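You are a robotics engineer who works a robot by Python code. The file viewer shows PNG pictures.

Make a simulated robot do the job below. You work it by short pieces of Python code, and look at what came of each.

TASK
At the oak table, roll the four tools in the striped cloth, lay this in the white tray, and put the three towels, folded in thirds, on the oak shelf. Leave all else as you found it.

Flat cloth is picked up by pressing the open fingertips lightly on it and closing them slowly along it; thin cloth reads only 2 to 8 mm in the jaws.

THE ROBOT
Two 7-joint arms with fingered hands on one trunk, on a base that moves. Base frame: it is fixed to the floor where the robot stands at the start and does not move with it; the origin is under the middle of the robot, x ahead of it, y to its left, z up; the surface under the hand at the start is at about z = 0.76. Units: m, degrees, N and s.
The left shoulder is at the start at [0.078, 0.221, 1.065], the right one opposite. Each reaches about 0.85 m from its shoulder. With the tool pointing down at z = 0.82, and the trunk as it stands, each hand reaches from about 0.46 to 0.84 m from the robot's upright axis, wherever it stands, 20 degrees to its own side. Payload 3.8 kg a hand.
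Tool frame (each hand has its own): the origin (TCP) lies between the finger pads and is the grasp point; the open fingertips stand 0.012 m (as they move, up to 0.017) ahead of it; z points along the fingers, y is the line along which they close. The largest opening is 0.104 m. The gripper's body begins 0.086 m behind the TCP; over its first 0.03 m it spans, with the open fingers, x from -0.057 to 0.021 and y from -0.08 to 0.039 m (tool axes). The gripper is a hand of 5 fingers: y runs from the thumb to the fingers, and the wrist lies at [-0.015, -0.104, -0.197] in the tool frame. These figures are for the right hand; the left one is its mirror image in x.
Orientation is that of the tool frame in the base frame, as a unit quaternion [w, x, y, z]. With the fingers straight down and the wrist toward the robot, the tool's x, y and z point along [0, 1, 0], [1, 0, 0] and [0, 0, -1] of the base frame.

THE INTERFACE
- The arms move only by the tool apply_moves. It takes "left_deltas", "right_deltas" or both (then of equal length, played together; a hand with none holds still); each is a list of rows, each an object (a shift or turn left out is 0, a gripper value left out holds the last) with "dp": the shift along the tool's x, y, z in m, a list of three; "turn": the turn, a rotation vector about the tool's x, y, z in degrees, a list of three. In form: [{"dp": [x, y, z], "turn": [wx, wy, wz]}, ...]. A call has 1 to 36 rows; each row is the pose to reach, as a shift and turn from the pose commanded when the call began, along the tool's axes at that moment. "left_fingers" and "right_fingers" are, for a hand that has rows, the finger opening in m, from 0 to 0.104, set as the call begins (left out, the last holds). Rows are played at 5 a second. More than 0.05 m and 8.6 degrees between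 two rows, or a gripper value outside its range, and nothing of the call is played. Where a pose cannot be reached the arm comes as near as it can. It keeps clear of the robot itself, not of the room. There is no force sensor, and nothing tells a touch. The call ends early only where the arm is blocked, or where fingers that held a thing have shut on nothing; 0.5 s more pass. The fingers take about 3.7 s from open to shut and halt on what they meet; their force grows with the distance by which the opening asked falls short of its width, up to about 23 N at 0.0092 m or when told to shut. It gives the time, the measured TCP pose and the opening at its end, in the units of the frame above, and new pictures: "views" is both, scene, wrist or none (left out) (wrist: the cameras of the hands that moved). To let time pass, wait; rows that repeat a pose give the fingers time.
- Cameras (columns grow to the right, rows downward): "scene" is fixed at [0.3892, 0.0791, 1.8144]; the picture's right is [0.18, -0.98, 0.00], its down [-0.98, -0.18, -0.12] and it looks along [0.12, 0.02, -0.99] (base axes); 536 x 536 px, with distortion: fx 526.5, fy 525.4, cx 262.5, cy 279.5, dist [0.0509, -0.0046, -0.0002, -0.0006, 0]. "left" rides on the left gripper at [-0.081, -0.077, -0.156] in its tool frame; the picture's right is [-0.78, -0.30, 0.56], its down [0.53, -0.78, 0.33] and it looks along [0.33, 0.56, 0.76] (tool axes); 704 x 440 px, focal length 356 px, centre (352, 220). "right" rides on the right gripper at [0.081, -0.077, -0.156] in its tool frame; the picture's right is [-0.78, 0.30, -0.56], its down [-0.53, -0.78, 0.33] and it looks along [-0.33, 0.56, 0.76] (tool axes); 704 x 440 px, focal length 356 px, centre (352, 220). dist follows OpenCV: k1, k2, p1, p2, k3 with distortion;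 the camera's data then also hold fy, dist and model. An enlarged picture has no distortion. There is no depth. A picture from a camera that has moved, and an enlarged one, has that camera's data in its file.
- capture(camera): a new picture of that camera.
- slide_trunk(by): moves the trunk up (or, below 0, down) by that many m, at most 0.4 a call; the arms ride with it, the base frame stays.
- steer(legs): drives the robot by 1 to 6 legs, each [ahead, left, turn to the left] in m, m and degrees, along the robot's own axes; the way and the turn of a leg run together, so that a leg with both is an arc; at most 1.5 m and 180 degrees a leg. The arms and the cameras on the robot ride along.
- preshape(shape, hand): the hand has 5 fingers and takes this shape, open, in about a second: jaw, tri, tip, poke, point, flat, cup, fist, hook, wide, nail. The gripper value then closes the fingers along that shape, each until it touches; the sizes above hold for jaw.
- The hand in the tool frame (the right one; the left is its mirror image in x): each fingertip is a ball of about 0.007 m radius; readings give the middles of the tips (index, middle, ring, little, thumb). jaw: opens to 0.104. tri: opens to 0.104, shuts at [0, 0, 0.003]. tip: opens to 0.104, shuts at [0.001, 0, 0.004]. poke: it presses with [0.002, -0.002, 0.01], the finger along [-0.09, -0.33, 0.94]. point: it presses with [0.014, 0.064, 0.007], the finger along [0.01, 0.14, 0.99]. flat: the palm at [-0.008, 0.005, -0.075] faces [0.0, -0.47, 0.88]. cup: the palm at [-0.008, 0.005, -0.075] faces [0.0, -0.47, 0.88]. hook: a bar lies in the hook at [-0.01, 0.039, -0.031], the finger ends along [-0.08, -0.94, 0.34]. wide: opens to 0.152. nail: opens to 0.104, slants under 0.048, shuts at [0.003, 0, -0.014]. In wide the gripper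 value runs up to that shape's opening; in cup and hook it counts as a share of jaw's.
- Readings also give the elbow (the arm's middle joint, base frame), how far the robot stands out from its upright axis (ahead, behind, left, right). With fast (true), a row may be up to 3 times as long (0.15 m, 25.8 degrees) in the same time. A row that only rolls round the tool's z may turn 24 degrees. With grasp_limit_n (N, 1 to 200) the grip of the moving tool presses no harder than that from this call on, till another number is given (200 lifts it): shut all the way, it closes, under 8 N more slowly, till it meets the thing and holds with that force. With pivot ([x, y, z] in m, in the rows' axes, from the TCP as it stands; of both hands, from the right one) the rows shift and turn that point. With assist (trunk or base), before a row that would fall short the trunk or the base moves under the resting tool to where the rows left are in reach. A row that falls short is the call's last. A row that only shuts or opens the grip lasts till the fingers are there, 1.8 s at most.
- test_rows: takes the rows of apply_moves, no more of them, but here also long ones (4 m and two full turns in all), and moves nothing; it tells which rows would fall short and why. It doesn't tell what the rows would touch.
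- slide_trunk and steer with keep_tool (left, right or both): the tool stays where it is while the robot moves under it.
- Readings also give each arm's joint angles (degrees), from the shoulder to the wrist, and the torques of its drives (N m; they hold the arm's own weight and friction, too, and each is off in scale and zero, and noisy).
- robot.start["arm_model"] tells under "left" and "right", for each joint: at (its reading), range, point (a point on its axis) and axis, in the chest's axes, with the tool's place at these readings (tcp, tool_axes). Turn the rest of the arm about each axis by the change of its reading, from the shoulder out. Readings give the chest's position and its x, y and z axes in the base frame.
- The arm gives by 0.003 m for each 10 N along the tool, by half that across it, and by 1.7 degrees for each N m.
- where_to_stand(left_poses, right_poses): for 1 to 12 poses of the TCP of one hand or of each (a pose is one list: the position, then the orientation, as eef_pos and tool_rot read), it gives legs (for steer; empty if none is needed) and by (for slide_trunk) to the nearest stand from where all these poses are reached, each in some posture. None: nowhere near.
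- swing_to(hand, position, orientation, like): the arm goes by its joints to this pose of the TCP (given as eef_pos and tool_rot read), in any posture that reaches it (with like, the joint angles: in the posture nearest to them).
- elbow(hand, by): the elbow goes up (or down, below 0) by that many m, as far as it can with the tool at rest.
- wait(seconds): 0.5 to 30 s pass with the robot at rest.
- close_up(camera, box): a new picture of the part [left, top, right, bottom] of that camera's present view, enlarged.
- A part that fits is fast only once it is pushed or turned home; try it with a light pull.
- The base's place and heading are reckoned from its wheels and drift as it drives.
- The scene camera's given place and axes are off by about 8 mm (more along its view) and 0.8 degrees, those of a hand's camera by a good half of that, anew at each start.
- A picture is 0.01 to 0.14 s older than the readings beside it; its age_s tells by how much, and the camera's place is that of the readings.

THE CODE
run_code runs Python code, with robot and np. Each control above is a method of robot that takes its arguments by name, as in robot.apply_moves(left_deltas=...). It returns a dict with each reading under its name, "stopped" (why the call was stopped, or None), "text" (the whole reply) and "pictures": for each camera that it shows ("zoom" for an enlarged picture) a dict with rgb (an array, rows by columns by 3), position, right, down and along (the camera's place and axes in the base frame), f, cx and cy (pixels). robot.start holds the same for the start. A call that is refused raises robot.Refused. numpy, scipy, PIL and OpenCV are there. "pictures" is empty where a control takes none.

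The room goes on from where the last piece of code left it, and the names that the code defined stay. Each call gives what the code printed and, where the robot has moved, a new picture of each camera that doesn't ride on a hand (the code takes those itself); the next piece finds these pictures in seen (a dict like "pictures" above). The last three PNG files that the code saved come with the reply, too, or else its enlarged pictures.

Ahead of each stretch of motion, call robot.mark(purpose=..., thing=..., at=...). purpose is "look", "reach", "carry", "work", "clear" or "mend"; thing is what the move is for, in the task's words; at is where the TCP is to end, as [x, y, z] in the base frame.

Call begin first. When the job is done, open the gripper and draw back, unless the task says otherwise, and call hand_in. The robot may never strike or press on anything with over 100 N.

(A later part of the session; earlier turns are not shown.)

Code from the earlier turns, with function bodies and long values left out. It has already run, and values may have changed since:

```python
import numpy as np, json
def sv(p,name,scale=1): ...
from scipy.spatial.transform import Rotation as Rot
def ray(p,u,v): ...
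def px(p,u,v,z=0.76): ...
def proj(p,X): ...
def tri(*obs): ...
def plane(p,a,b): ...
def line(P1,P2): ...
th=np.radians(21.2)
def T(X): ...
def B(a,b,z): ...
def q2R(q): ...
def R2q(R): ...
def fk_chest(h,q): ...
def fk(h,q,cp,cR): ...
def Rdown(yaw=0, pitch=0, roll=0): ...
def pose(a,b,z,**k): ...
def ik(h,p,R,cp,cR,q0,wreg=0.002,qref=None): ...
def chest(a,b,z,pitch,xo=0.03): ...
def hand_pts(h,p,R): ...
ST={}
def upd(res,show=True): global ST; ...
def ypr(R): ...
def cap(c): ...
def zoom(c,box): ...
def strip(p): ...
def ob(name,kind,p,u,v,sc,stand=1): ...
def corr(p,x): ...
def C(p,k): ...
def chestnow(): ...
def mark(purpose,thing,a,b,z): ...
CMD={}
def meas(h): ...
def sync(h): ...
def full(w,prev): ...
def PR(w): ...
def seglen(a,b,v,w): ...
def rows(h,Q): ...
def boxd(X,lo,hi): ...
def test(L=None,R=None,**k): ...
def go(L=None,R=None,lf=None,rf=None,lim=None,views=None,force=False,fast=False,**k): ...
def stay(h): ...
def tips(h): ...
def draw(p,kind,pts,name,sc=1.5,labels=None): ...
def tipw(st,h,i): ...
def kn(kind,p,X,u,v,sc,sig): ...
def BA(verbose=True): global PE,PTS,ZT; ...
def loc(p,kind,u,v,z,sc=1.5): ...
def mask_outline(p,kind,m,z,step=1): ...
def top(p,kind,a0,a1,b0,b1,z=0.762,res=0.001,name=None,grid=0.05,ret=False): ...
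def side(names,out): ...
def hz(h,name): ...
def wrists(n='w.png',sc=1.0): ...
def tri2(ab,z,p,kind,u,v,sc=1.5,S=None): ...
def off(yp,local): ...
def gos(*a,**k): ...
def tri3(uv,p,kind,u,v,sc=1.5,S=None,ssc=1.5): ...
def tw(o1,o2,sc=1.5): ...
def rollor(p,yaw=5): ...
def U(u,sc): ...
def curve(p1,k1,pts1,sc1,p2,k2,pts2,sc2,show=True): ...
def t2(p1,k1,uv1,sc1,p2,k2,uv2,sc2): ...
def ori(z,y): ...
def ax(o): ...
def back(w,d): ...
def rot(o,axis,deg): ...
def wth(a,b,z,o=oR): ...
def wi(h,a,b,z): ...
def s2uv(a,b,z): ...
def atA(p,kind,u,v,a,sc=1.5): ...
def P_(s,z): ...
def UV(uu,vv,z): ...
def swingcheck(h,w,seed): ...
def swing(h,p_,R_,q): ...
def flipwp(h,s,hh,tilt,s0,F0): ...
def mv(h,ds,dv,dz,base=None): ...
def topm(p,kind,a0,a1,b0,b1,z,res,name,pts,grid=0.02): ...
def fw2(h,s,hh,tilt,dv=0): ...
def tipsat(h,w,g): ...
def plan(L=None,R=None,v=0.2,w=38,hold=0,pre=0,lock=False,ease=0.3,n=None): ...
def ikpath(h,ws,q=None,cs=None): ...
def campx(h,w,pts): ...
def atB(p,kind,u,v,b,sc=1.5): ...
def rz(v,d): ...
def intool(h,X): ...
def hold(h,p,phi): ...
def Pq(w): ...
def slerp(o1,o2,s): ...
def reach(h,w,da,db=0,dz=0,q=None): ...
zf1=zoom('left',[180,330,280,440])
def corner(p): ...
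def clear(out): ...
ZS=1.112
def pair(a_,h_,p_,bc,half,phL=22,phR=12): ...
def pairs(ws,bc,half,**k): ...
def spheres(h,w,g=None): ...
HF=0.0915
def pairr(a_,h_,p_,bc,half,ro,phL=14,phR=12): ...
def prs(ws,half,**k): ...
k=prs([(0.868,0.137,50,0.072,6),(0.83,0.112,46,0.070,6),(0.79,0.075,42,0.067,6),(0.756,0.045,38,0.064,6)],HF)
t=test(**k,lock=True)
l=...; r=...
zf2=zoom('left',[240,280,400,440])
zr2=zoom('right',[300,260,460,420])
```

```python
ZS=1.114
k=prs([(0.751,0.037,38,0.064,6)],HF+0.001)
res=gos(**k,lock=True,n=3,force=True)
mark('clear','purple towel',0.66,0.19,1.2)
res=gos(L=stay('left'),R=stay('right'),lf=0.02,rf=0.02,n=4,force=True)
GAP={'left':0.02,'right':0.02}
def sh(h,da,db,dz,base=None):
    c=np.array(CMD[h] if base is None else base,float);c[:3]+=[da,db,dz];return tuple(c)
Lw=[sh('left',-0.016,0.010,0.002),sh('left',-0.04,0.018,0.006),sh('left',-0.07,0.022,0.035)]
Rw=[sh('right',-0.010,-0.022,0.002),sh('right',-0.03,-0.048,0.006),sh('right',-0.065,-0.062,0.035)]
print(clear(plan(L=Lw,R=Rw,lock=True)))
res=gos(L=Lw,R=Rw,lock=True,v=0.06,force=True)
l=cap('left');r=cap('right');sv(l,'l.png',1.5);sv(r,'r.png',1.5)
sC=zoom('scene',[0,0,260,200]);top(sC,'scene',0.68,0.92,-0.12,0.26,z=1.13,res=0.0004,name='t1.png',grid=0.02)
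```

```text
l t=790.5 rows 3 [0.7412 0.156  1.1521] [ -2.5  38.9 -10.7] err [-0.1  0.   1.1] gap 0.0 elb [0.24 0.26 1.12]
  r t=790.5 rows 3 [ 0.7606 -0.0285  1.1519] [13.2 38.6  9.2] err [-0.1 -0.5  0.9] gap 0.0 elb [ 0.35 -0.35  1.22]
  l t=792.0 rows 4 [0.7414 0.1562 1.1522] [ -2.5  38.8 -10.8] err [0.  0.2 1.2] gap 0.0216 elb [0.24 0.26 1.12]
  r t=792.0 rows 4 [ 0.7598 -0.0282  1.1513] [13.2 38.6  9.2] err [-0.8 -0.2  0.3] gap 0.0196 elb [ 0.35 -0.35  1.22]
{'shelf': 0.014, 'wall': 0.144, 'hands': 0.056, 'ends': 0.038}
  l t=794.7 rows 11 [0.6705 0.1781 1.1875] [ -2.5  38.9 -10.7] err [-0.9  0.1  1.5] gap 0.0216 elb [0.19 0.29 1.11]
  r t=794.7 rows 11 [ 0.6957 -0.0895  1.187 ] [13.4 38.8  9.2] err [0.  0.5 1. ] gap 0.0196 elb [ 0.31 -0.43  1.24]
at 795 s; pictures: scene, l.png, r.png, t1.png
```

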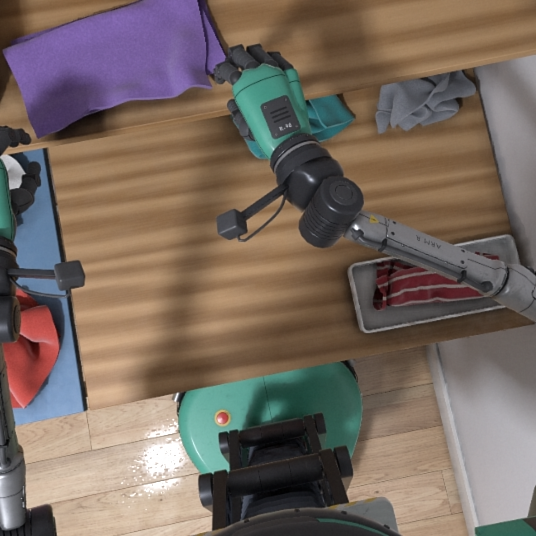

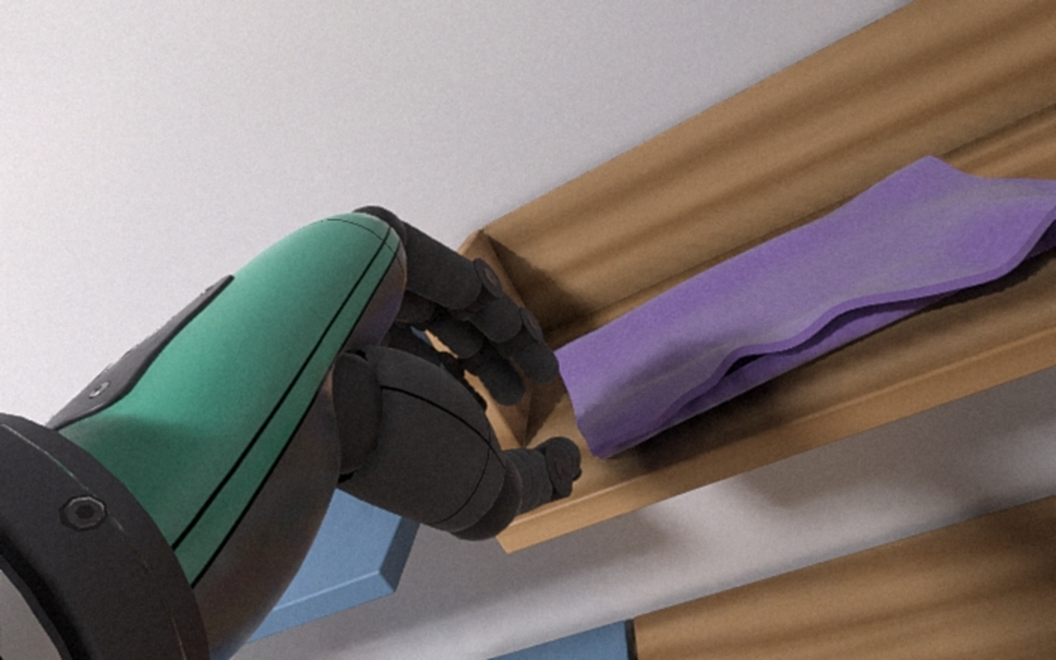

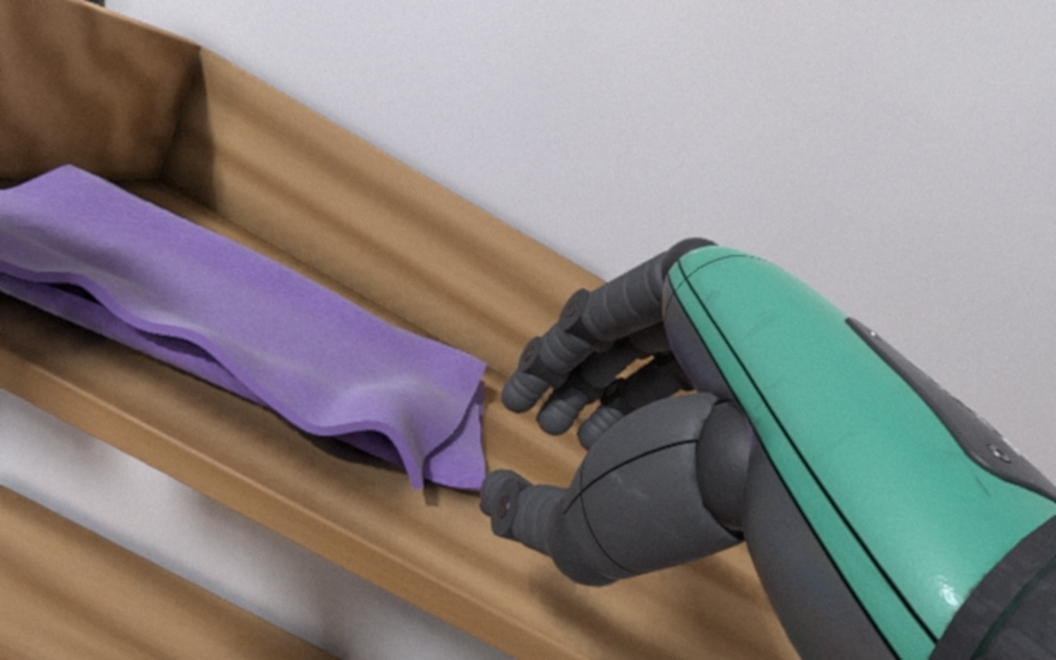

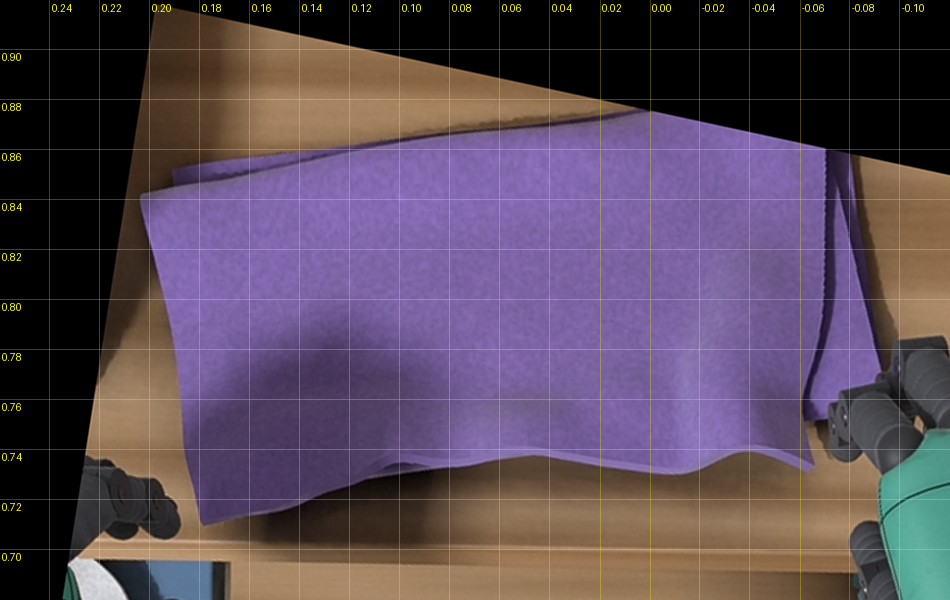

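```python
cp,cR=chestnow();base_now=T([ST['robot x, y, heading'][0],ST['robot x, y, heading'][1],0]);hd_now=ST['robot x, y, heading'][2]-np.degrees(th);print(base_now,hd_now)
def chest_at(a,b,hd,hi=True):
    if hi: cp0,cR0,b0,h0=cp,cR,base_now,hd_now
    else: cp0,cR0,b0,h0=np.array([0.0214,0.0083,1.1182]),np.array([[0.9187,0.3506,-0.1818],[-0.3566,0.9343,-0.0001],[0.1698,0.0649,0.9833]]).T,np.zeros(3),-0.2
    Rz=Rot.from_euler('z',hd-h0,degrees=True).as_matrix()
    return B(a,b,0)+Rz@(cp0-B(*b0)),Rz@cR0
qL=np.array(ST['left_joint angles']);qR=np.array(ST['right_joint angles'])
def laycheck(st,bc,af=0.86,phL=25,phR=8):
    cs=chest_at(*st);o=[]
    for a_,h_,p_ in [(af,0.40,70),(af-0.13,0.26,50),(af+0.01,0.15,55),(af-0.115,0.035,38)]:
        L_,R_=pairr(a_,h_,p_,bc,0.095,0,phL,phR)
        q,e,m,P=ik('left',*PR(L_),*cs,qL);q2,e2,m2,P2=ik('right',*PR(R_),*cs,qR)
        o.append('L%.2f/%d/j4=%d R%.2f/%d/j4=%d eb%.2f'%(e,m,q[3],e2,m2,q2[3],T(P2[3])[1]))
    print(st,bc,' | '.join(o))
for st in [(0.10,-0.04,0),(0.10,-0.04,-12),(0.14,-0.05,-12),(0.14,-0.05,-20),(0.14,-0.10,-8),(0.17,-0.05,-15)]:
    laycheck(st,-0.385)
laycheck((0.10,-0.04,0),-0.17);laycheck((0.10,-0.04,0),-0.25);laycheck((0.14,-0.05,-12),-0.17)
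```

```text
[ 0.0998 -0.0396  0.    ] -0.30000000000000426
(0.1, -0.04, 0) -0.385 L0.17/0/j4=13 R0.00/37/j4=39 eb-0.45 | L0.00/11/j4=61 R0.00/54/j4=89 eb-0.54 | L0.16/0/j4=15 R0.00/34/j4=36 eb-0.44 | L0.00/4/j4=40 R0.00/67/j4=76 eb-0.53
(0.1, -0.04, -12) -0.385 L0.02/3/j4=14 R0.03/15/j4=17 eb-0.39 | L0.00/22/j4=75 R0.00/67/j4=76 eb-0.50 | L0.03/4/j4=15 R0.04/17/j4=19 eb-0.40 | L0.00/19/j4=60 R0.00/50/j4=60 eb-0.50
(0.14, -0.05, -12) -0.385 L0.00/16/j4=44 R0.00/36/j4=38 eb-0.45 | L0.00/24/j4=87 R0.00/55/j4=88 eb-0.54 | L0.00/15/j4=41 R0.00/32/j4=34 eb-0.44 | L0.00/22/j4=74 R0.00/58/j4=75 eb-0.53
(0.14, -0.05, -20) -0.385 L0.00/24/j4=59 R0.02/18/j4=20 eb-0.40 | L0.00/28/j4=94 R0.00/64/j4=79 eb-0.51 | L0.00/24/j4=57 R0.02/16/j4=18 eb-0.40 | L0.00/28/j4=83 R0.00/48/j4=64 eb-0.51
(0.14, -0.1, -8) -0.385 L0.00/19/j4=52 R0.00/55/j4=57 eb-0.53 | L0.00/26/j4=93 R0.00/44/j4=99 eb-0.59 | L0.00/18/j4=50 R0.00/53/j4=55 eb-0.52 | L0.00/25/j4=80 R0.00/56/j4=87 eb-0.57
(0.17, -0.05, -15) -0.385 L0.00/22/j4=61 R0.00/46/j4=48 eb-0.48 | L0.00/25/j4=95 R0.00/51/j4=92 eb-0.54 | L0.00/22/j4=60 R0.00/43/j4=45 eb-0.47 | L0.00/25/j4=83 R0.00/61/j4=80 eb-0.54
(0.1, -0.04, 0) -0.17 L0.00/21/j4=52 R0.00/49/j4=68 eb-0.38 | L0.00/35/j4=98 R0.00/35/j4=108 eb-0.47 | L0.00/18/j4=48 R0.00/49/j4=66 eb-0.38 | L0.00/31/j4=84 R0.00/47/j4=96 eb-0.45
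(0.1, -0.04, 0) -0.25 L0.00/11/j4=34 R0.00/61/j4=63 eb-0.43 | L0.00/27/j4=88 R0.00/39/j4=104 eb-0.51 | L0.03/0/j4=29 R0.00/59/j4=61 eb-0.42 | L0.00/24/j4=74 R0.00/51/j4=92 eb-0.49
(0.14, -0.05, -12) -0.17 L0.00/37/j4=84 R0.00/37/j4=66 eb-0.38 | L0.00/24/j4=119 R0.00/36/j4=107 eb-0.46 | L0.00/34/j4=83 R0.00/37/j4=64 eb-0.38 | L0.00/36/j4=107 R0.00/48/j4=95 eb-0.44
at 795 s; pictures: none, as the robot has not moved
```

```python
GAP={'left':0.04,'right':0.04}
Lw=[(0.62,0.19,1.19)+hold('left',38,20),(0.57,0.20,1.17)+hold('left',35,35)]
Rw=[(0.645,-0.16,1.17,8,36,8),(0.635,-0.25,1.07,0,30,8)]
t=test(L=Lw,R=Rw);ikpath('right',Rw);ikpath('left',Lw)
if 'every row' in t['text']:
    mark('reach','teal towel',0.765,-0.269,0.809)
    res=gos(L=Lw,R=Rw,lf=0.04,rf=0.04,v=0.18)
    res=robot.slide_trunk(by=-0.17);upd(res);sync('left');sync('right')
    print({k:v for k,v in ST.items() if 'stand' in k or 'chest' in k or 'trunk' in k})
    r=cap('right');sv(r,'r.png',1.5)
    zs=zoom('scene',[225,70,365,180]);sv(zs,'zs.png',1.6)
```

```text
8 rows {'shelf': 0.026, 'wall': 0.206, 'hands': 0.139, 'ends': 0.093}
every row is in reach
left fingertips at the last pose, as now bent (base frame): [[0.474, 0.391, 1.181], [0.475, 0.406, 1.173], [0.473, 0.422, 1.168], [0.466, 0.44, 1.17], [0.447, 0.386, 1.158]]
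right fingertips at the last pose, as now bent (base frame): [[0.696, 0.008, 1.077], [0.702, -0.008, 1.074], [0.707, -0.025, 1.076], [0.708, -0.041, 1.085], [0.668, -0.007, 1.059]]
r [ 0.645 -0.16   1.17   8.    36.     8.   ] [ 26.  42. -38. 120.   1. -53.  58.] 0.0 24 elb [ 0.23 -0.44  1.18]
r [ 0.635 -0.25   1.07   0.    30.     8.   ] [  7.  42. -24. 114.  -1. -44.  55.] 0.0 30 elb [ 0.16 -0.45  1.15]
l [  0.62    0.19    1.19  -12.63   39.741 -15.635] [ -2.  47.  -2. 124.  32. -34.  35.] 0.0 20 elb [0.14 0.39 1.18]
l [  0.57    0.2     1.17  -21.882  40.524 -28.024] [-25.  69.   9. 123.  64.  -7.  28.] 0.0 21 elb [0.1  0.45 1.27]
  l t=796.7 rows 8 [0.5696 0.2002 1.1708] [-22.   40.8 -27.8] err [-0.4  0.2  0.8] gap 0.0396 elb [0.08 0.39 1.18]
  r t=796.7 rows 8 [ 0.6339 -0.25    1.0707] [-0.1 30.   8.2] err [-1.1 -0.   0.7] gap 0.038 elb [ 0.21 -0.51  1.25]
t 799.3 stopped None
  left T [0.5686 0.2005 1.0024] ypr [-22.   40.8 -27.8] gap 0.0396 q [-19.8, 45.2, 18.3, 128.4, 75.0, -27.3, 3.8] elb [0.08 0.4  1.01]
  right T [ 0.6339 -0.2492  0.9021] ypr [ 0.2 30.2  8. ] gap 0.038 q [9.1, 46.9, -24.5, 120.4, -2.8, -45.5, 60.5] elb [ 0.17 -0.47  0.99]
{'trunk travel left (down, up)': [-0.274, 0.183], 'stands out': [0.58, 0.38, 0.51, 0.5], 'chest position': [0.103, -0.003, 1.2023], 'chest axes': [[0.9308, 0.3548, -0.0885], [-0.3562, 0.9344, 0.0], [0.0827, 0.0316, 0.9961]]}
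at 799 s; pictures: scene, r.png, zs.png
```

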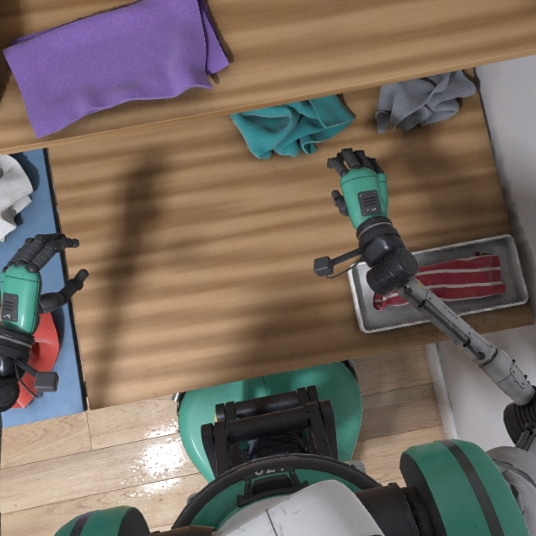

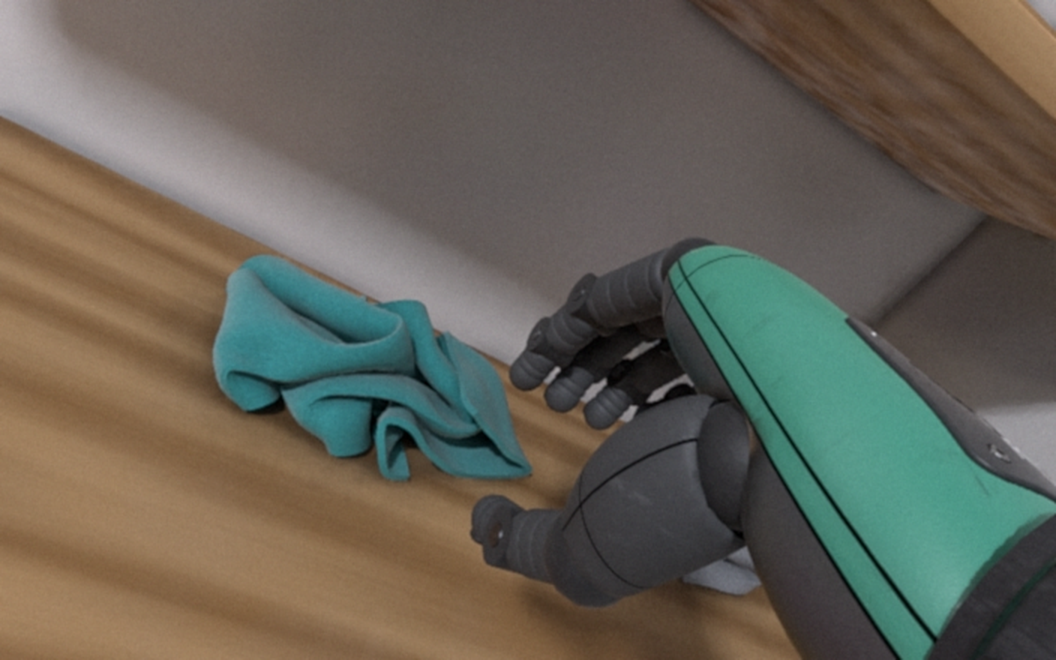

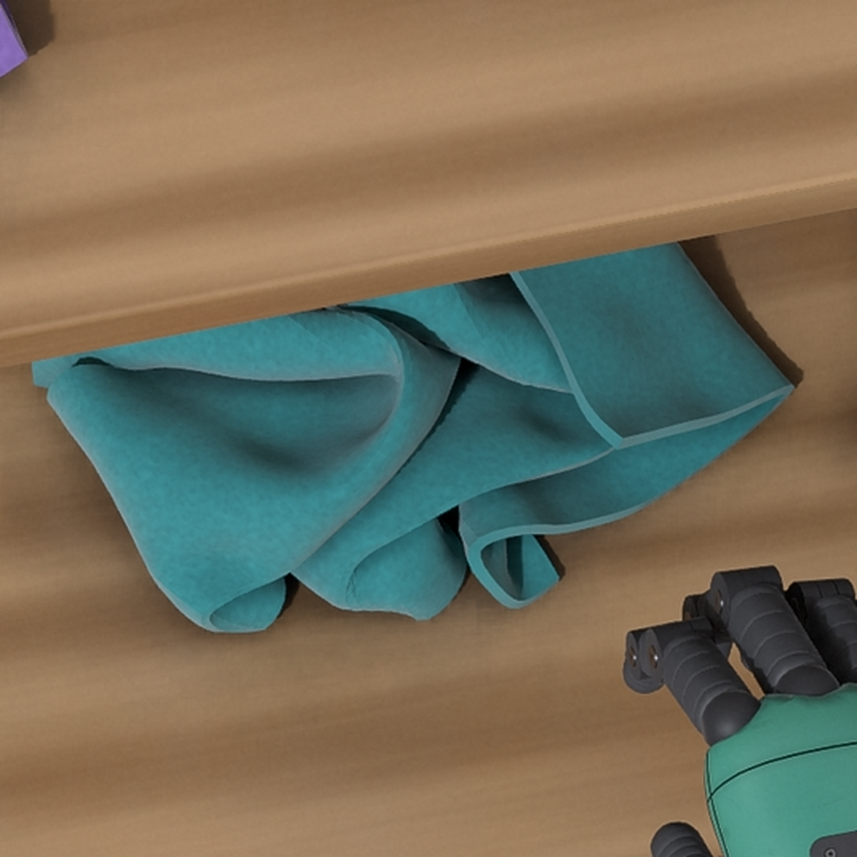

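```python
zp=zoom('right',[230,190,390,340]);sv(zp,'zp.png',1.8)
```

```text
at 799 s; pictures: zp.png
```

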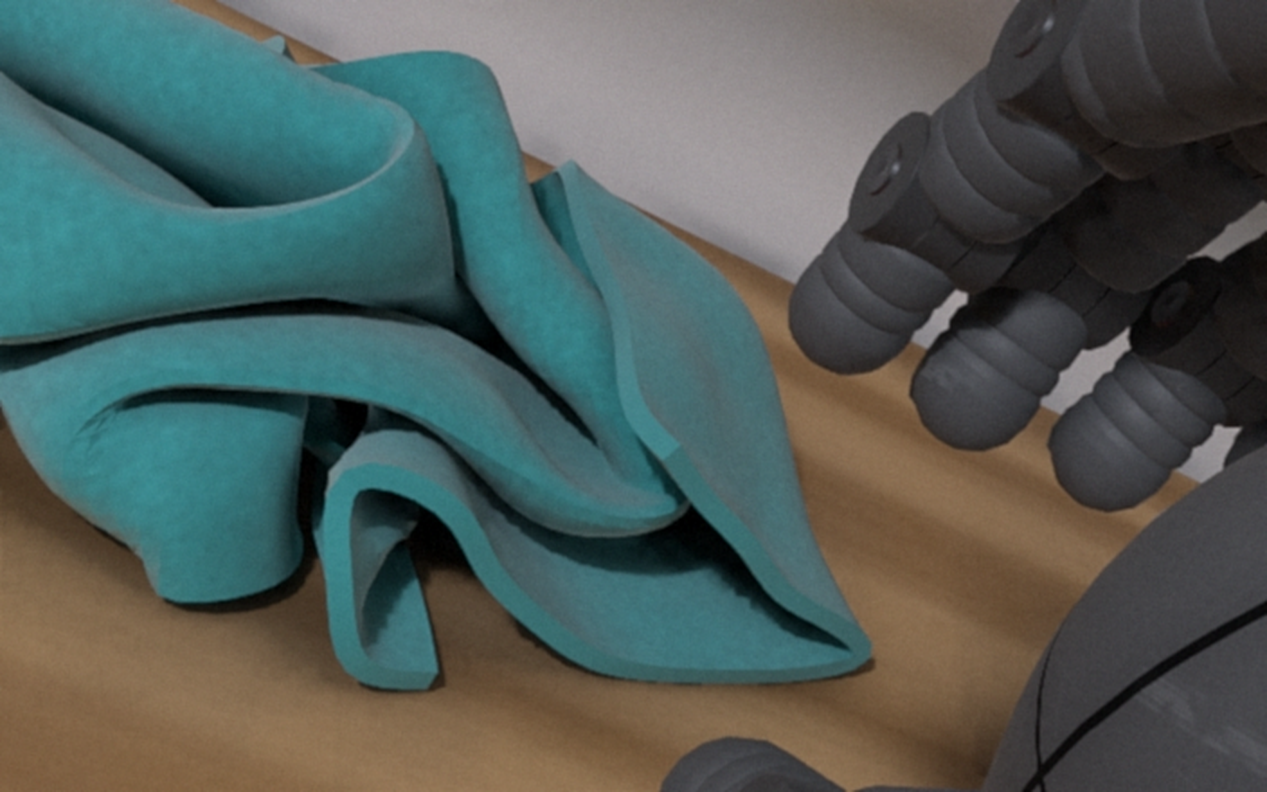

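```python
for nm,a_,b_ in [('B',(620,443),(672,452)),('fold',(792,390),(868,655)),('A',(558,578),(432,680)),('archtop',(487,543),(372,477))]: print(nm,t2(zs,'scene',a_,1.6,zp,'right',b_,1.8))
print('near edge of flap');curve(zp,'right',[(705,497),(745,548),(785,595),(830,622)],1.8,zs,'scene',[(620,443),(680,428),(735,412),(790,388)],1.6)
print('long edge');curve(zs,'scene',[(598,425),(575,392),(555,345),(520,280)],1.6,zp,'right',[(672,452),(640,420),(625,380),(615,320),(590,255),(572,200),(568,168)],1.8)
print('tongue rim');curve(zs,'scene',[(420,528),(470,497),(530,478),(580,462),(608,450)],1.6,zp,'right',[(250,390),(340,398),(420,420),(480,470),(530,520),(590,537),(650,530),(685,512)],1.8)
print('lower edge');curve(zs,'scene',[(540,528),(600,520),(660,498),(720,455)],1.6,zp,'right',[(372,477),(430,495),(470,545),(520,610),(600,665),(700,675),(800,675),(865,660)],1.8)
```

```text
B (array([ 0.7653, -0.271 ,  0.8083]), 0.0008)
fold (array([ 0.7878, -0.3413,  0.7637]), 0.001)
A (array([ 0.7427, -0.2503,  0.7566]), 0.0008)
archtop (array([ 0.7479, -0.2234,  0.7905]), 0.0001)
near edge of flap
(705, 497) [ 0.7697 -0.2839  0.7985] 0.0 [654. 434.]
(745, 548) [ 0.7746 -0.2988  0.7873] 0.0 [691. 425.]
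(785, 595) [ 0.7798 -0.3144  0.7761] 0.0 [728. 414.]
(830, 622) [ 0.7844 -0.3286  0.7704] 0.0 [764. 400.]
long edge
(598, 425) [ 0.7735 -0.2648  0.8069] 0.0 [638. 415.]
(575, 392) [ 0.7855 -0.2597  0.8081] 0.0 [622. 362.]
(555, 345) [ 0.8034 -0.2573  0.8057] 0.0 [612. 312.]
(520, 280) [ 0.8298 -0.2519  0.8003] 0.0 [588. 250.]
tongue rim
(420, 528) [ 0.757  -0.2027  0.792 ] 0.0 [276. 392.]
(470, 497) [ 0.7639 -0.2211  0.7921] 0.0 [381. 409.]
(530, 478) [ 0.769  -0.2431  0.7842] 0.0001 [477. 468.]
(580, 462) [ 0.775  -0.2627  0.7731] 0.0 [549. 525.]
(608, 450) [ 0.777  -0.2727  0.7734] 0.0001 [596. 536.]
lower edge
(540, 528) [ 0.7519 -0.2429  0.783 ] 0.0 [460. 533.]
(600, 520) [ 0.7563 -0.2662  0.7662] 0.0 [538. 623.]
(660, 498) [ 0.7623 -0.2892  0.7587] 0.0 [630. 668.]
(720, 455) [ 0.7736 -0.313   0.7565] 0.0001 [731. 675.]
at 799 s; pictures: none, as the robot has not moved
```

```python
cpM,cRM=chestnow();print(T(cpM))
def chest_at(a,b,hd,lv):
    if lv=='hi': cp0,cR0,b0,h0=cp,cR,base_now,hd_now
    elif lv=='mid': cp0,cR0,b0,h0=cpM,cRM,base_now,hd_now
    else: cp0,cR0,b0,h0=np.array([0.0214,0.0083,1.1182]),np.array([[0.9187,0.3506,-0.1818],[-0.3566,0.9343,-0.0001],[0.1698,0.0649,0.9833]]).T,np.zeros(3),-0.2
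    Rz=Rot.from_euler('z',hd-h0,degrees=True).as_matrix()
    return B(a,b,0)+Rz@(cp0-B(*b0)),Rz@cR0
qL=np.array([40,10,-40,60,0,-40,60.])
for st in [(0.10,-0.04,0,'mid'),(0.10,-0.04,0,'lo'),(0.10,-0.05,-12,'mid'),(0.10,-0.05,-12,'lo'),(0.125,-0.05,-12,'mid'),(0.11,-0.05,-18,'mid'),(0.10,-0.05,-18,'lo')]:
    o=[]
    for yw in (-35,-50):
        q,e,m,P=ik('left',*PR((0.788,-0.281,0.799,yw,42,0)),*chest_at(*st),qL);o.append((yw,round(float(e),3),round(m),q.round().tolist()))
    print(st,o)
print(robot.where_to_stand(left_poses=[Pq((0.788,-0.281,0.799,-45,42,0))])['text'])
zs2=zoom('scene',[170,350,380,500]);sv(zs2,'zs2.png',1.5)
```

```text
[ 0.0949 -0.04    1.2023]
(0.1, -0.04, 0, 'mid') [(-35, 0.181, 0, [60.0, -23.0, 39.0, 5.0, -64.0, 16.0, 6.0]), (-50, 0.103, 0, [62.0, -23.0, -1.0, 2.0, -64.0, 23.0, 42.0])]
(0.1, -0.04, 0, 'lo') [(-35, 0.0, 4, [65.0, -19.0, -61.0, 29.0, -55.0, -10.0, 96.0]), (-50, 0.005, 3, [75.0, -20.0, -85.0, 15.0, 14.0, 15.0, 53.0])]
(0.1, -0.05, -12, 'mid') [(-35, 0.014, 1, [60.0, -22.0, 36.0, 6.0, -56.0, 18.0, 8.0]), (-50, 0.032, 7, [58.0, -15.0, -14.0, 9.0, -50.0, 24.0, 48.0])]
(0.1, -0.05, -12, 'lo') [(-35, 0.0, 23, [50.0, -0.0, -43.0, 60.0, -24.0, -18.0, 50.0]), (-50, 0.0, 33, [63.0, 10.0, -65.0, 54.0, 21.0, -3.0, 30.0])]
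(0.125, -0.05, -12, 'mid') [(-35, 0.0, 7, [44.0, -16.0, -17.0, 32.0, 6.0, 6.0, -7.0]), (-50, 0.001, 9, [59.0, -11.0, -54.0, 11.0, -4.0, 22.0, 40.0])]
(0.11, -0.05, -18, 'mid') [(-35, 0.0, 11, [40.0, -12.0, -11.0, 40.0, -16.0, 3.0, 12.0]), (-50, 0.0, 26, [53.0, 3.0, -53.0, 30.0, -1.0, 14.0, 39.0])]
(0.1, -0.05, -18, 'lo') [(-35, 0.0, 29, [44.0, 6.0, -37.0, 69.0, -21.0, -21.0, 46.0]), (-50, 0.0, 41, [56.0, 18.0, -55.0, 64.0, 19.0, -7.0, 26.0])]
legs: [[0.075, 0.0, 0.0]]
by: -0.2
at 799 s; pictures: scene, zs2.png
```

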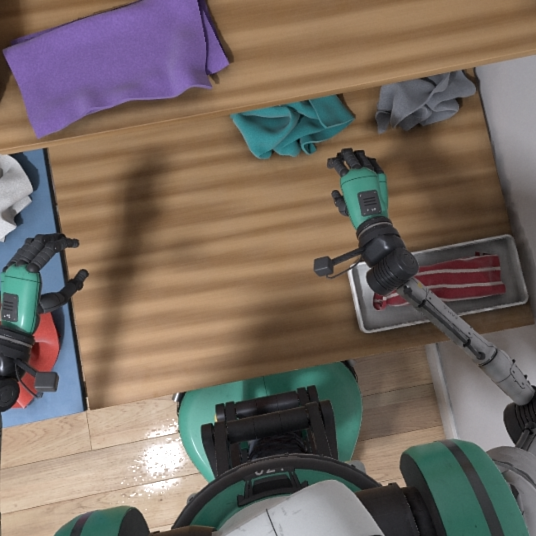

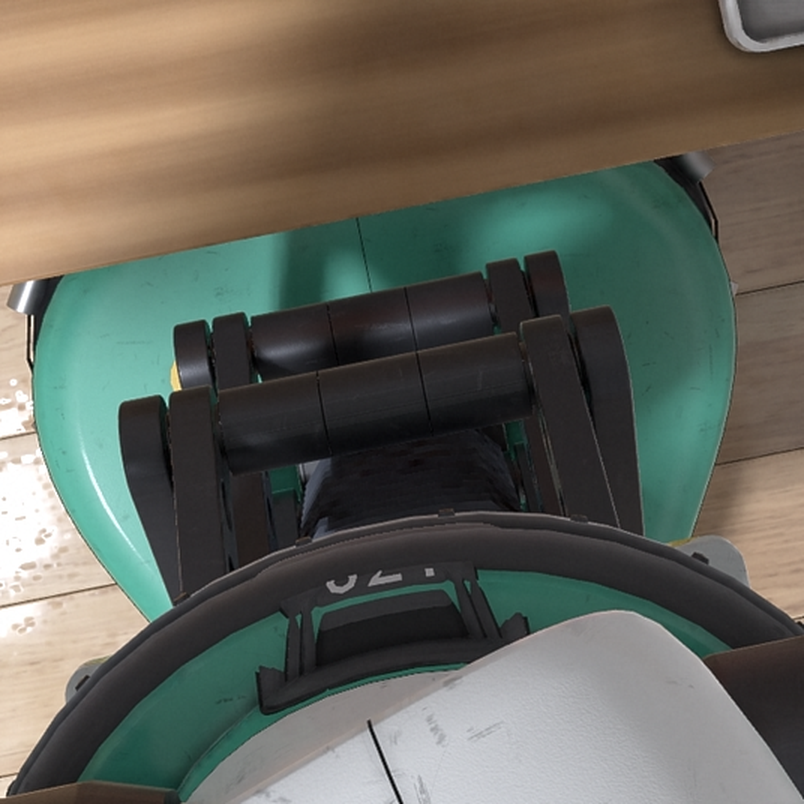

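```python
mark('reach','teal towel',0.788,-0.281,0.799)
res=robot.steer(legs=[[0.0,-0.008,-13]]);upd(res);sync('left');sync('right');print(res['robot x, y, heading'])
res=robot.slide_trunk(by=-0.05);upd(res);sync('left');sync('right');print(T(res['chest position']))
GB=(0.788,-0.281,0.799,-40,42,0)
Lw=[(0.63,-0.06,0.91,-38,42,-12),(0.70,-0.23,0.83,-40,42,0),(0.735,-0.276,0.806,-40,42,0)]
Rw=[(0.56,-0.42,0.90,-8,34,0)]
GAP={'left':0.028,'right':0.04}
t=test(L=Lw+[GB],R=Rw);ikpath('left',Lw+[GB]);ikpath('right',Rw)
zs2=zoom('scene',[170,350,380,500]);sv(zs2,'zs2.png',1.2)
```

```text
t 800.7 stopped None
  left T [0.6104 0.0819 1.001 ] ypr [-34.7  40.7 -27.9] gap 0.0396 q [-19.8, 45.2, 18.1, 128.3, 75.0, -27.2, 3.6] elb [0.18 0.38 1.01]
  right T [ 0.5735 -0.3711  0.9006] ypr [-12.7  30.2   8.1] gap 0.038 q [9.0, 46.8, -24.6, 120.2, -3.0, -45.4, 60.6] elb [ 0.08 -0.48  0.99]
[0.1116, -0.0079, 8.2]
t 801.9 stopped None
  left T [0.6097 0.0815 0.9521] ypr [-34.7  40.6 -27.8] gap 0.0396 q [-20.0, 42.7, 21.6, 131.4, 75.4, -29.1, 2.6] elb [0.17 0.37 0.95]
  right T [ 0.5734 -0.3717  0.8521] ypr [-12.6  30.3   8.1] gap 0.038 q [1.8, 29.4, -9.9, 123.6, 2.0, -45.9, 36.7] elb [ 0.07 -0.41  0.89]
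[ 0.1094 -0.0508  1.151 ]
14 rows {'shelf': 0.073, 'wall': 0.097, 'hands': 0.119, 'ends': 0.176}
every row is in reach
left fingertips at the last pose, as now bent (base frame): [[0.856, 0.009, 0.814], [0.861, 0.025, 0.814], [0.865, 0.041, 0.817], [0.863, 0.058, 0.827], [0.819, 0.028, 0.778]]
right fingertips at the last pose, as now bent (base frame): [[0.697, -0.177, 0.91], [0.701, -0.194, 0.911], [0.702, -0.211, 0.914], [0.701, -0.226, 0.925], [0.654, -0.194, 0.881]]
l [  0.63  -0.06   0.91 -38.    42.   -12.  ] [  6.  39. -17. 126.  20. -28.  29.] 0.0 18 elb [0.26 0.32 0.91]
l [  0.7   -0.23   0.83 -40.    42.     0.  ] [ 30.  11. -38.  88.  -6. -22.  28.] 0.0 34 elb [0.33 0.16 0.88]
l [  0.735  -0.276   0.806 -40.     42.      0.   ] [ 38.   2. -39.  68. -14. -15.  34.] 0.0 25 elb [0.36 0.11 0.9 ]
l [  0.788  -0.281   0.799 -40.     42.      0.   ] [ 49.  -3. -37.  48.  -6.  -5.  27.] 0.0 20 elb [0.39 0.08 0.94]
r [ 0.56 -0.42  0.9  -8.   34.    0.  ] [ -0.  45.  -4. 128.  11. -42.  36.] 0.0 16 elb [ 0.05 -0.48  0.94]
at 802 s; pictures: scene, zs2.png
```

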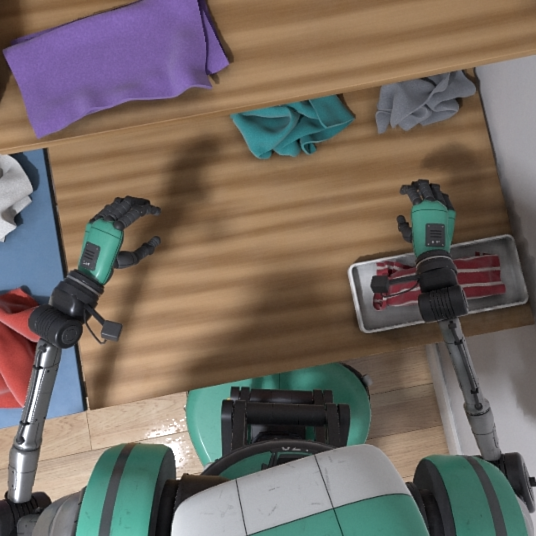

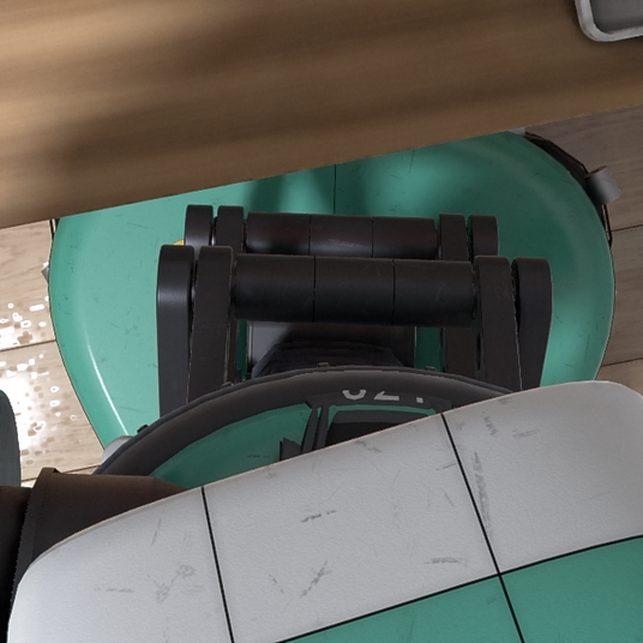

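```python
t=test(L=Lw+[GB])
res=gos(L=Lw[:1]+[(0.70,-0.225,0.835,-40,42,0)],lf=0.028,v=0.18)
lA=zoom('left',[300,130,560,380])
res=gos(L=[(0.738,-0.277,0.807,-40,42,0)],v=0.1)
lB=zoom('left',[300,130,560,380]);sv(lA,'lA.png',1.5);sv(lB,'lB.png',1.5)
zs=zoom('scene',[280,70,380,170]);sv(zs,'zs.png',1.4)
print(tips('left').round(3))
```

```text
14 rows {'shelf': 0.073, 'wall': 0.097, 'hands': 0.077, 'ends': 0.176}
every row is in reach
left fingertips at the last pose, as now bent (base frame): [[0.856, 0.009, 0.814], [0.861, 0.025, 0.814], [0.865, 0.041, 0.817], [0.863, 0.058, 0.827], [0.819, 0.028, 0.778]]
  l t=804.8 rows 12 [ 0.6992 -0.2257  0.834 ] [-40.   42.    0.1] err [-0.8 -0.7 -1. ] gap 0.0304 elb [0.31 0.14 0.87]
  l t=806.4 rows 6 [ 0.7382 -0.2775  0.8064] [-40.   42.    0.1] err [ 0.2 -0.5 -0.6] gap 0.0304 elb [0.34 0.09 0.9 ]
[[ 0.749 -0.295  0.817]
 [ 0.759 -0.282  0.818]
 [ 0.769 -0.267  0.821]
 [ 0.774 -0.251  0.832]
 [ 0.727 -0.268  0.79 ]]
at 806 s; pictures: scene, lA.png, lB.png, zs.png
```

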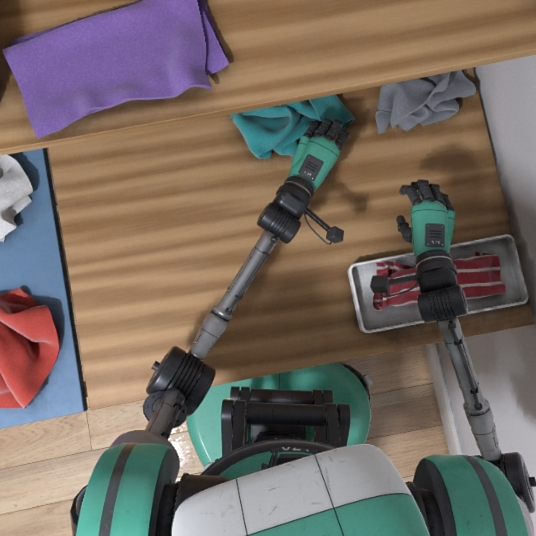

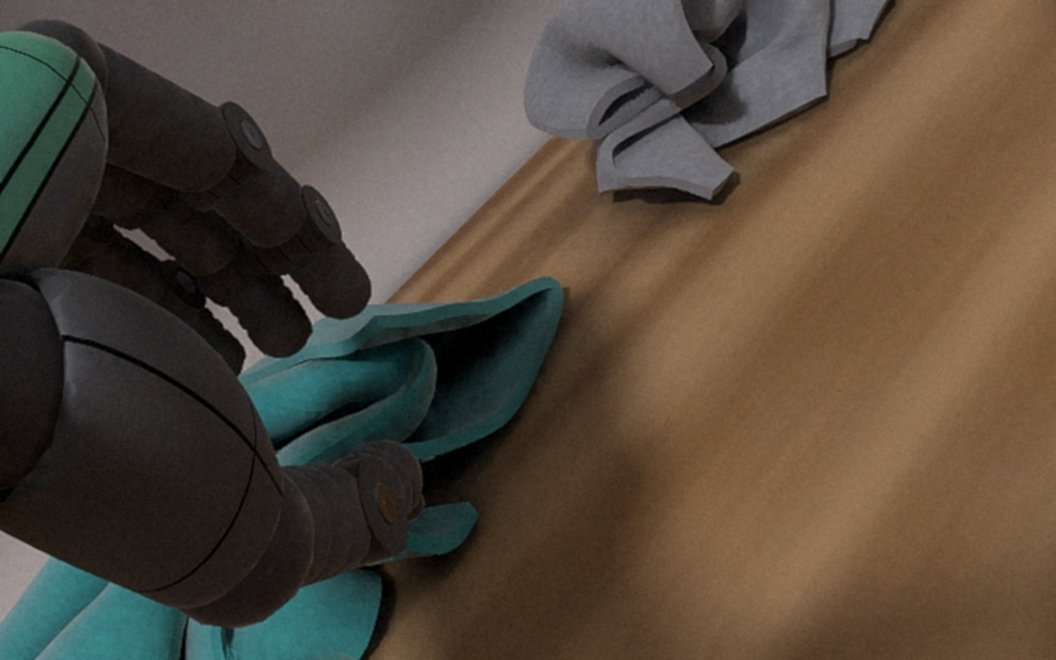

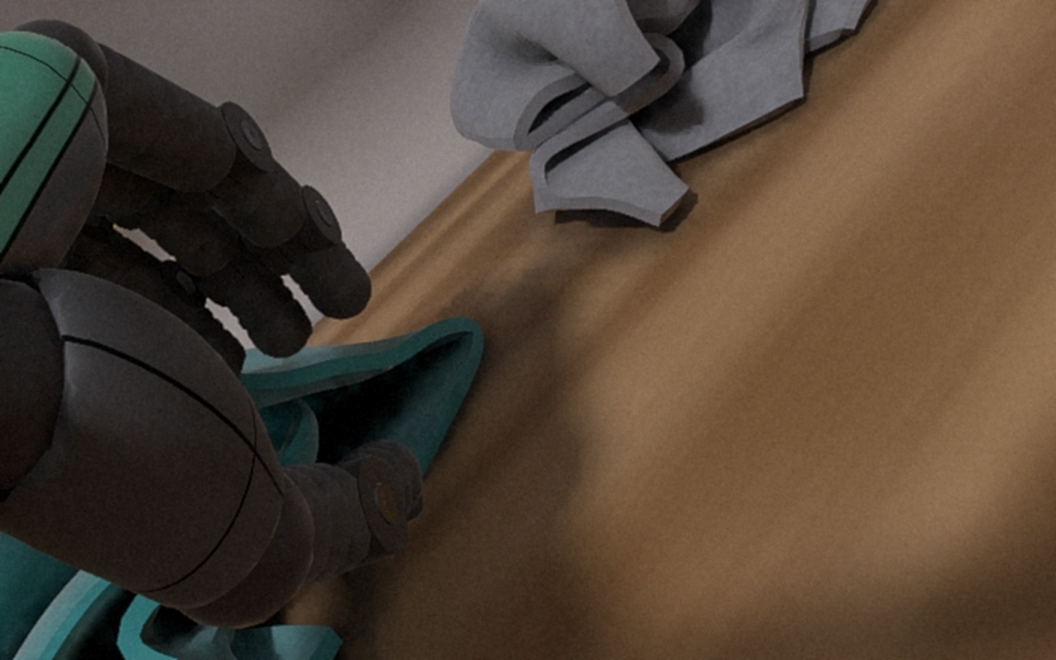

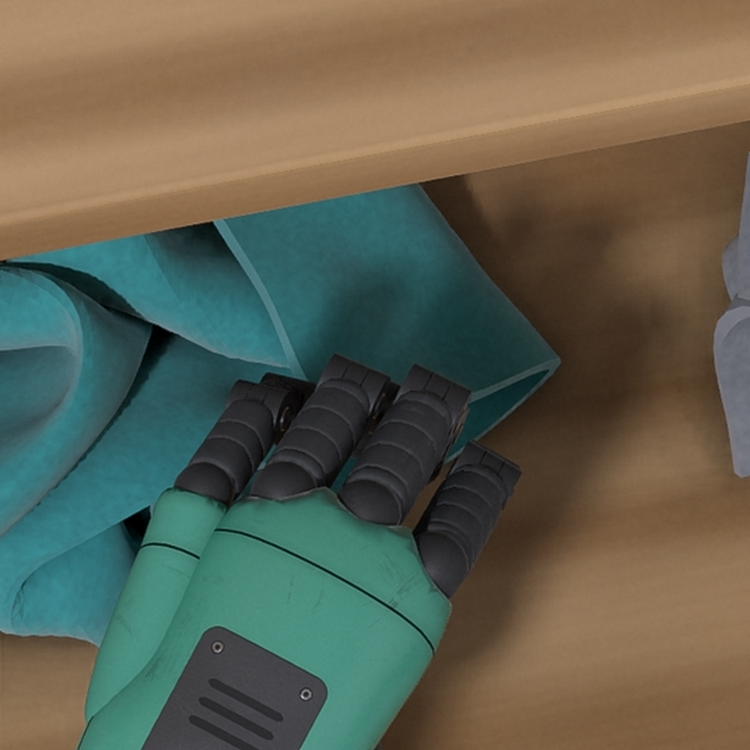

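```python
print('fold',t2(lA,'left',(558,283),1.5,lB,'left',(478,323),1.5))
pts=[(0.7653,-0.271,0.8083),(0.7697,-0.2839,0.7985),(0.7746,-0.2988,0.7873),(0.7878,-0.3413,0.7637),(0.777,-0.2727,0.7734),(0.7427,-0.2503,0.7566)]
draw(lA,'left',[B(*x) for x in pts],'lA2.png',1.5,labels=['B','e1','e2','fold','tongue','A'])
r=cap('right');r1=zoom('right',[60,90,360,330]);draw(r1,'right',[B(*x) for x in pts]+[B(*x) for x in tips('left')],'r1.png',1.5,labels=['B','e1','e2','fold','tongue','A']+list('imrlt'))
print('edge');curve(lB,'left',[(270,388),(320,376),(370,362),(420,342)],1.5,lA,'left',[(345,330),(372,312),(420,316),(470,314),(520,297),(555,283)],1.5)
```

```text
fold (array([ 0.8011, -0.3388,  0.7646]), 0.0007)
edge
(270, 388) [ 0.7509 -0.2697  0.8117] 0.0 [420. 316.]
(320, 376) [ 0.7787 -0.2867  0.7964] 0.0 [442. 315.]
(370, 362) [ 0.8309 -0.3153  0.7706] 0.0 [462. 314.]
(420, 342) [ 0.9689 -0.3848  0.7091] 0.0 [477. 312.]
at 806 s; pictures: lA2.png, r1.png
```

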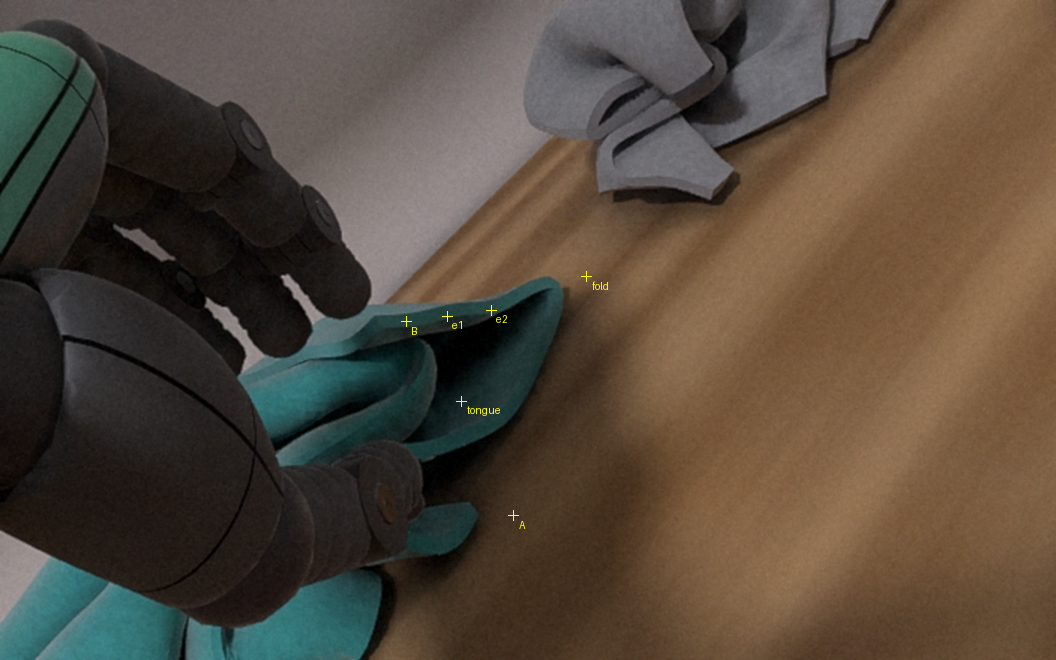

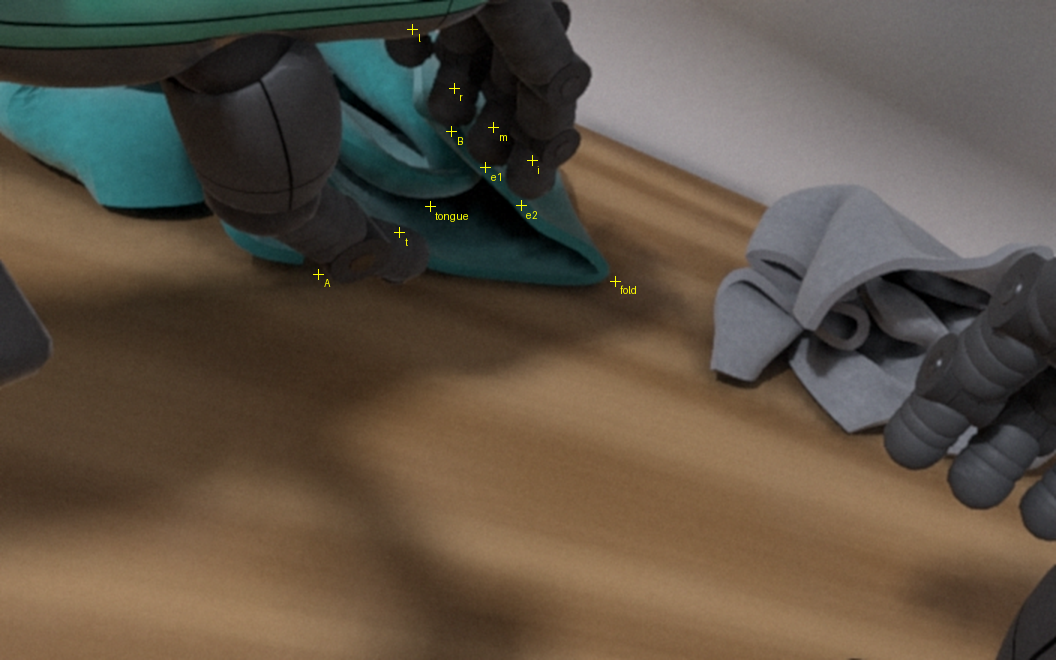

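```python
GB=(0.797,-0.278,0.803,-40,42,0)
res=gos(L=[(0.77,-0.278,0.806,-40,42,0),GB],v=0.06)
lB=zoom('left',[300,130,560,380]);sv(lB,'lB.png',1.4)
r1=zoom('right',[120,80,300,230]);sv(r1,'r1.png',1.4)
print(tips('left').round(3))
```

```text
l t=808.3 rows 7 [ 0.7968 -0.2787  0.8021] [-40.   42.   -0.1] err [-0.2 -0.7 -0.9] gap 0.0248 elb [0.4  0.07 0.95]
[[ 0.806 -0.294  0.812]
 [ 0.817 -0.28   0.812]
 [ 0.823 -0.265  0.814]
 [ 0.829 -0.249  0.824]
 [ 0.79  -0.272  0.791]]
at 809 s; pictures: scene, lB.png, r1.png
```

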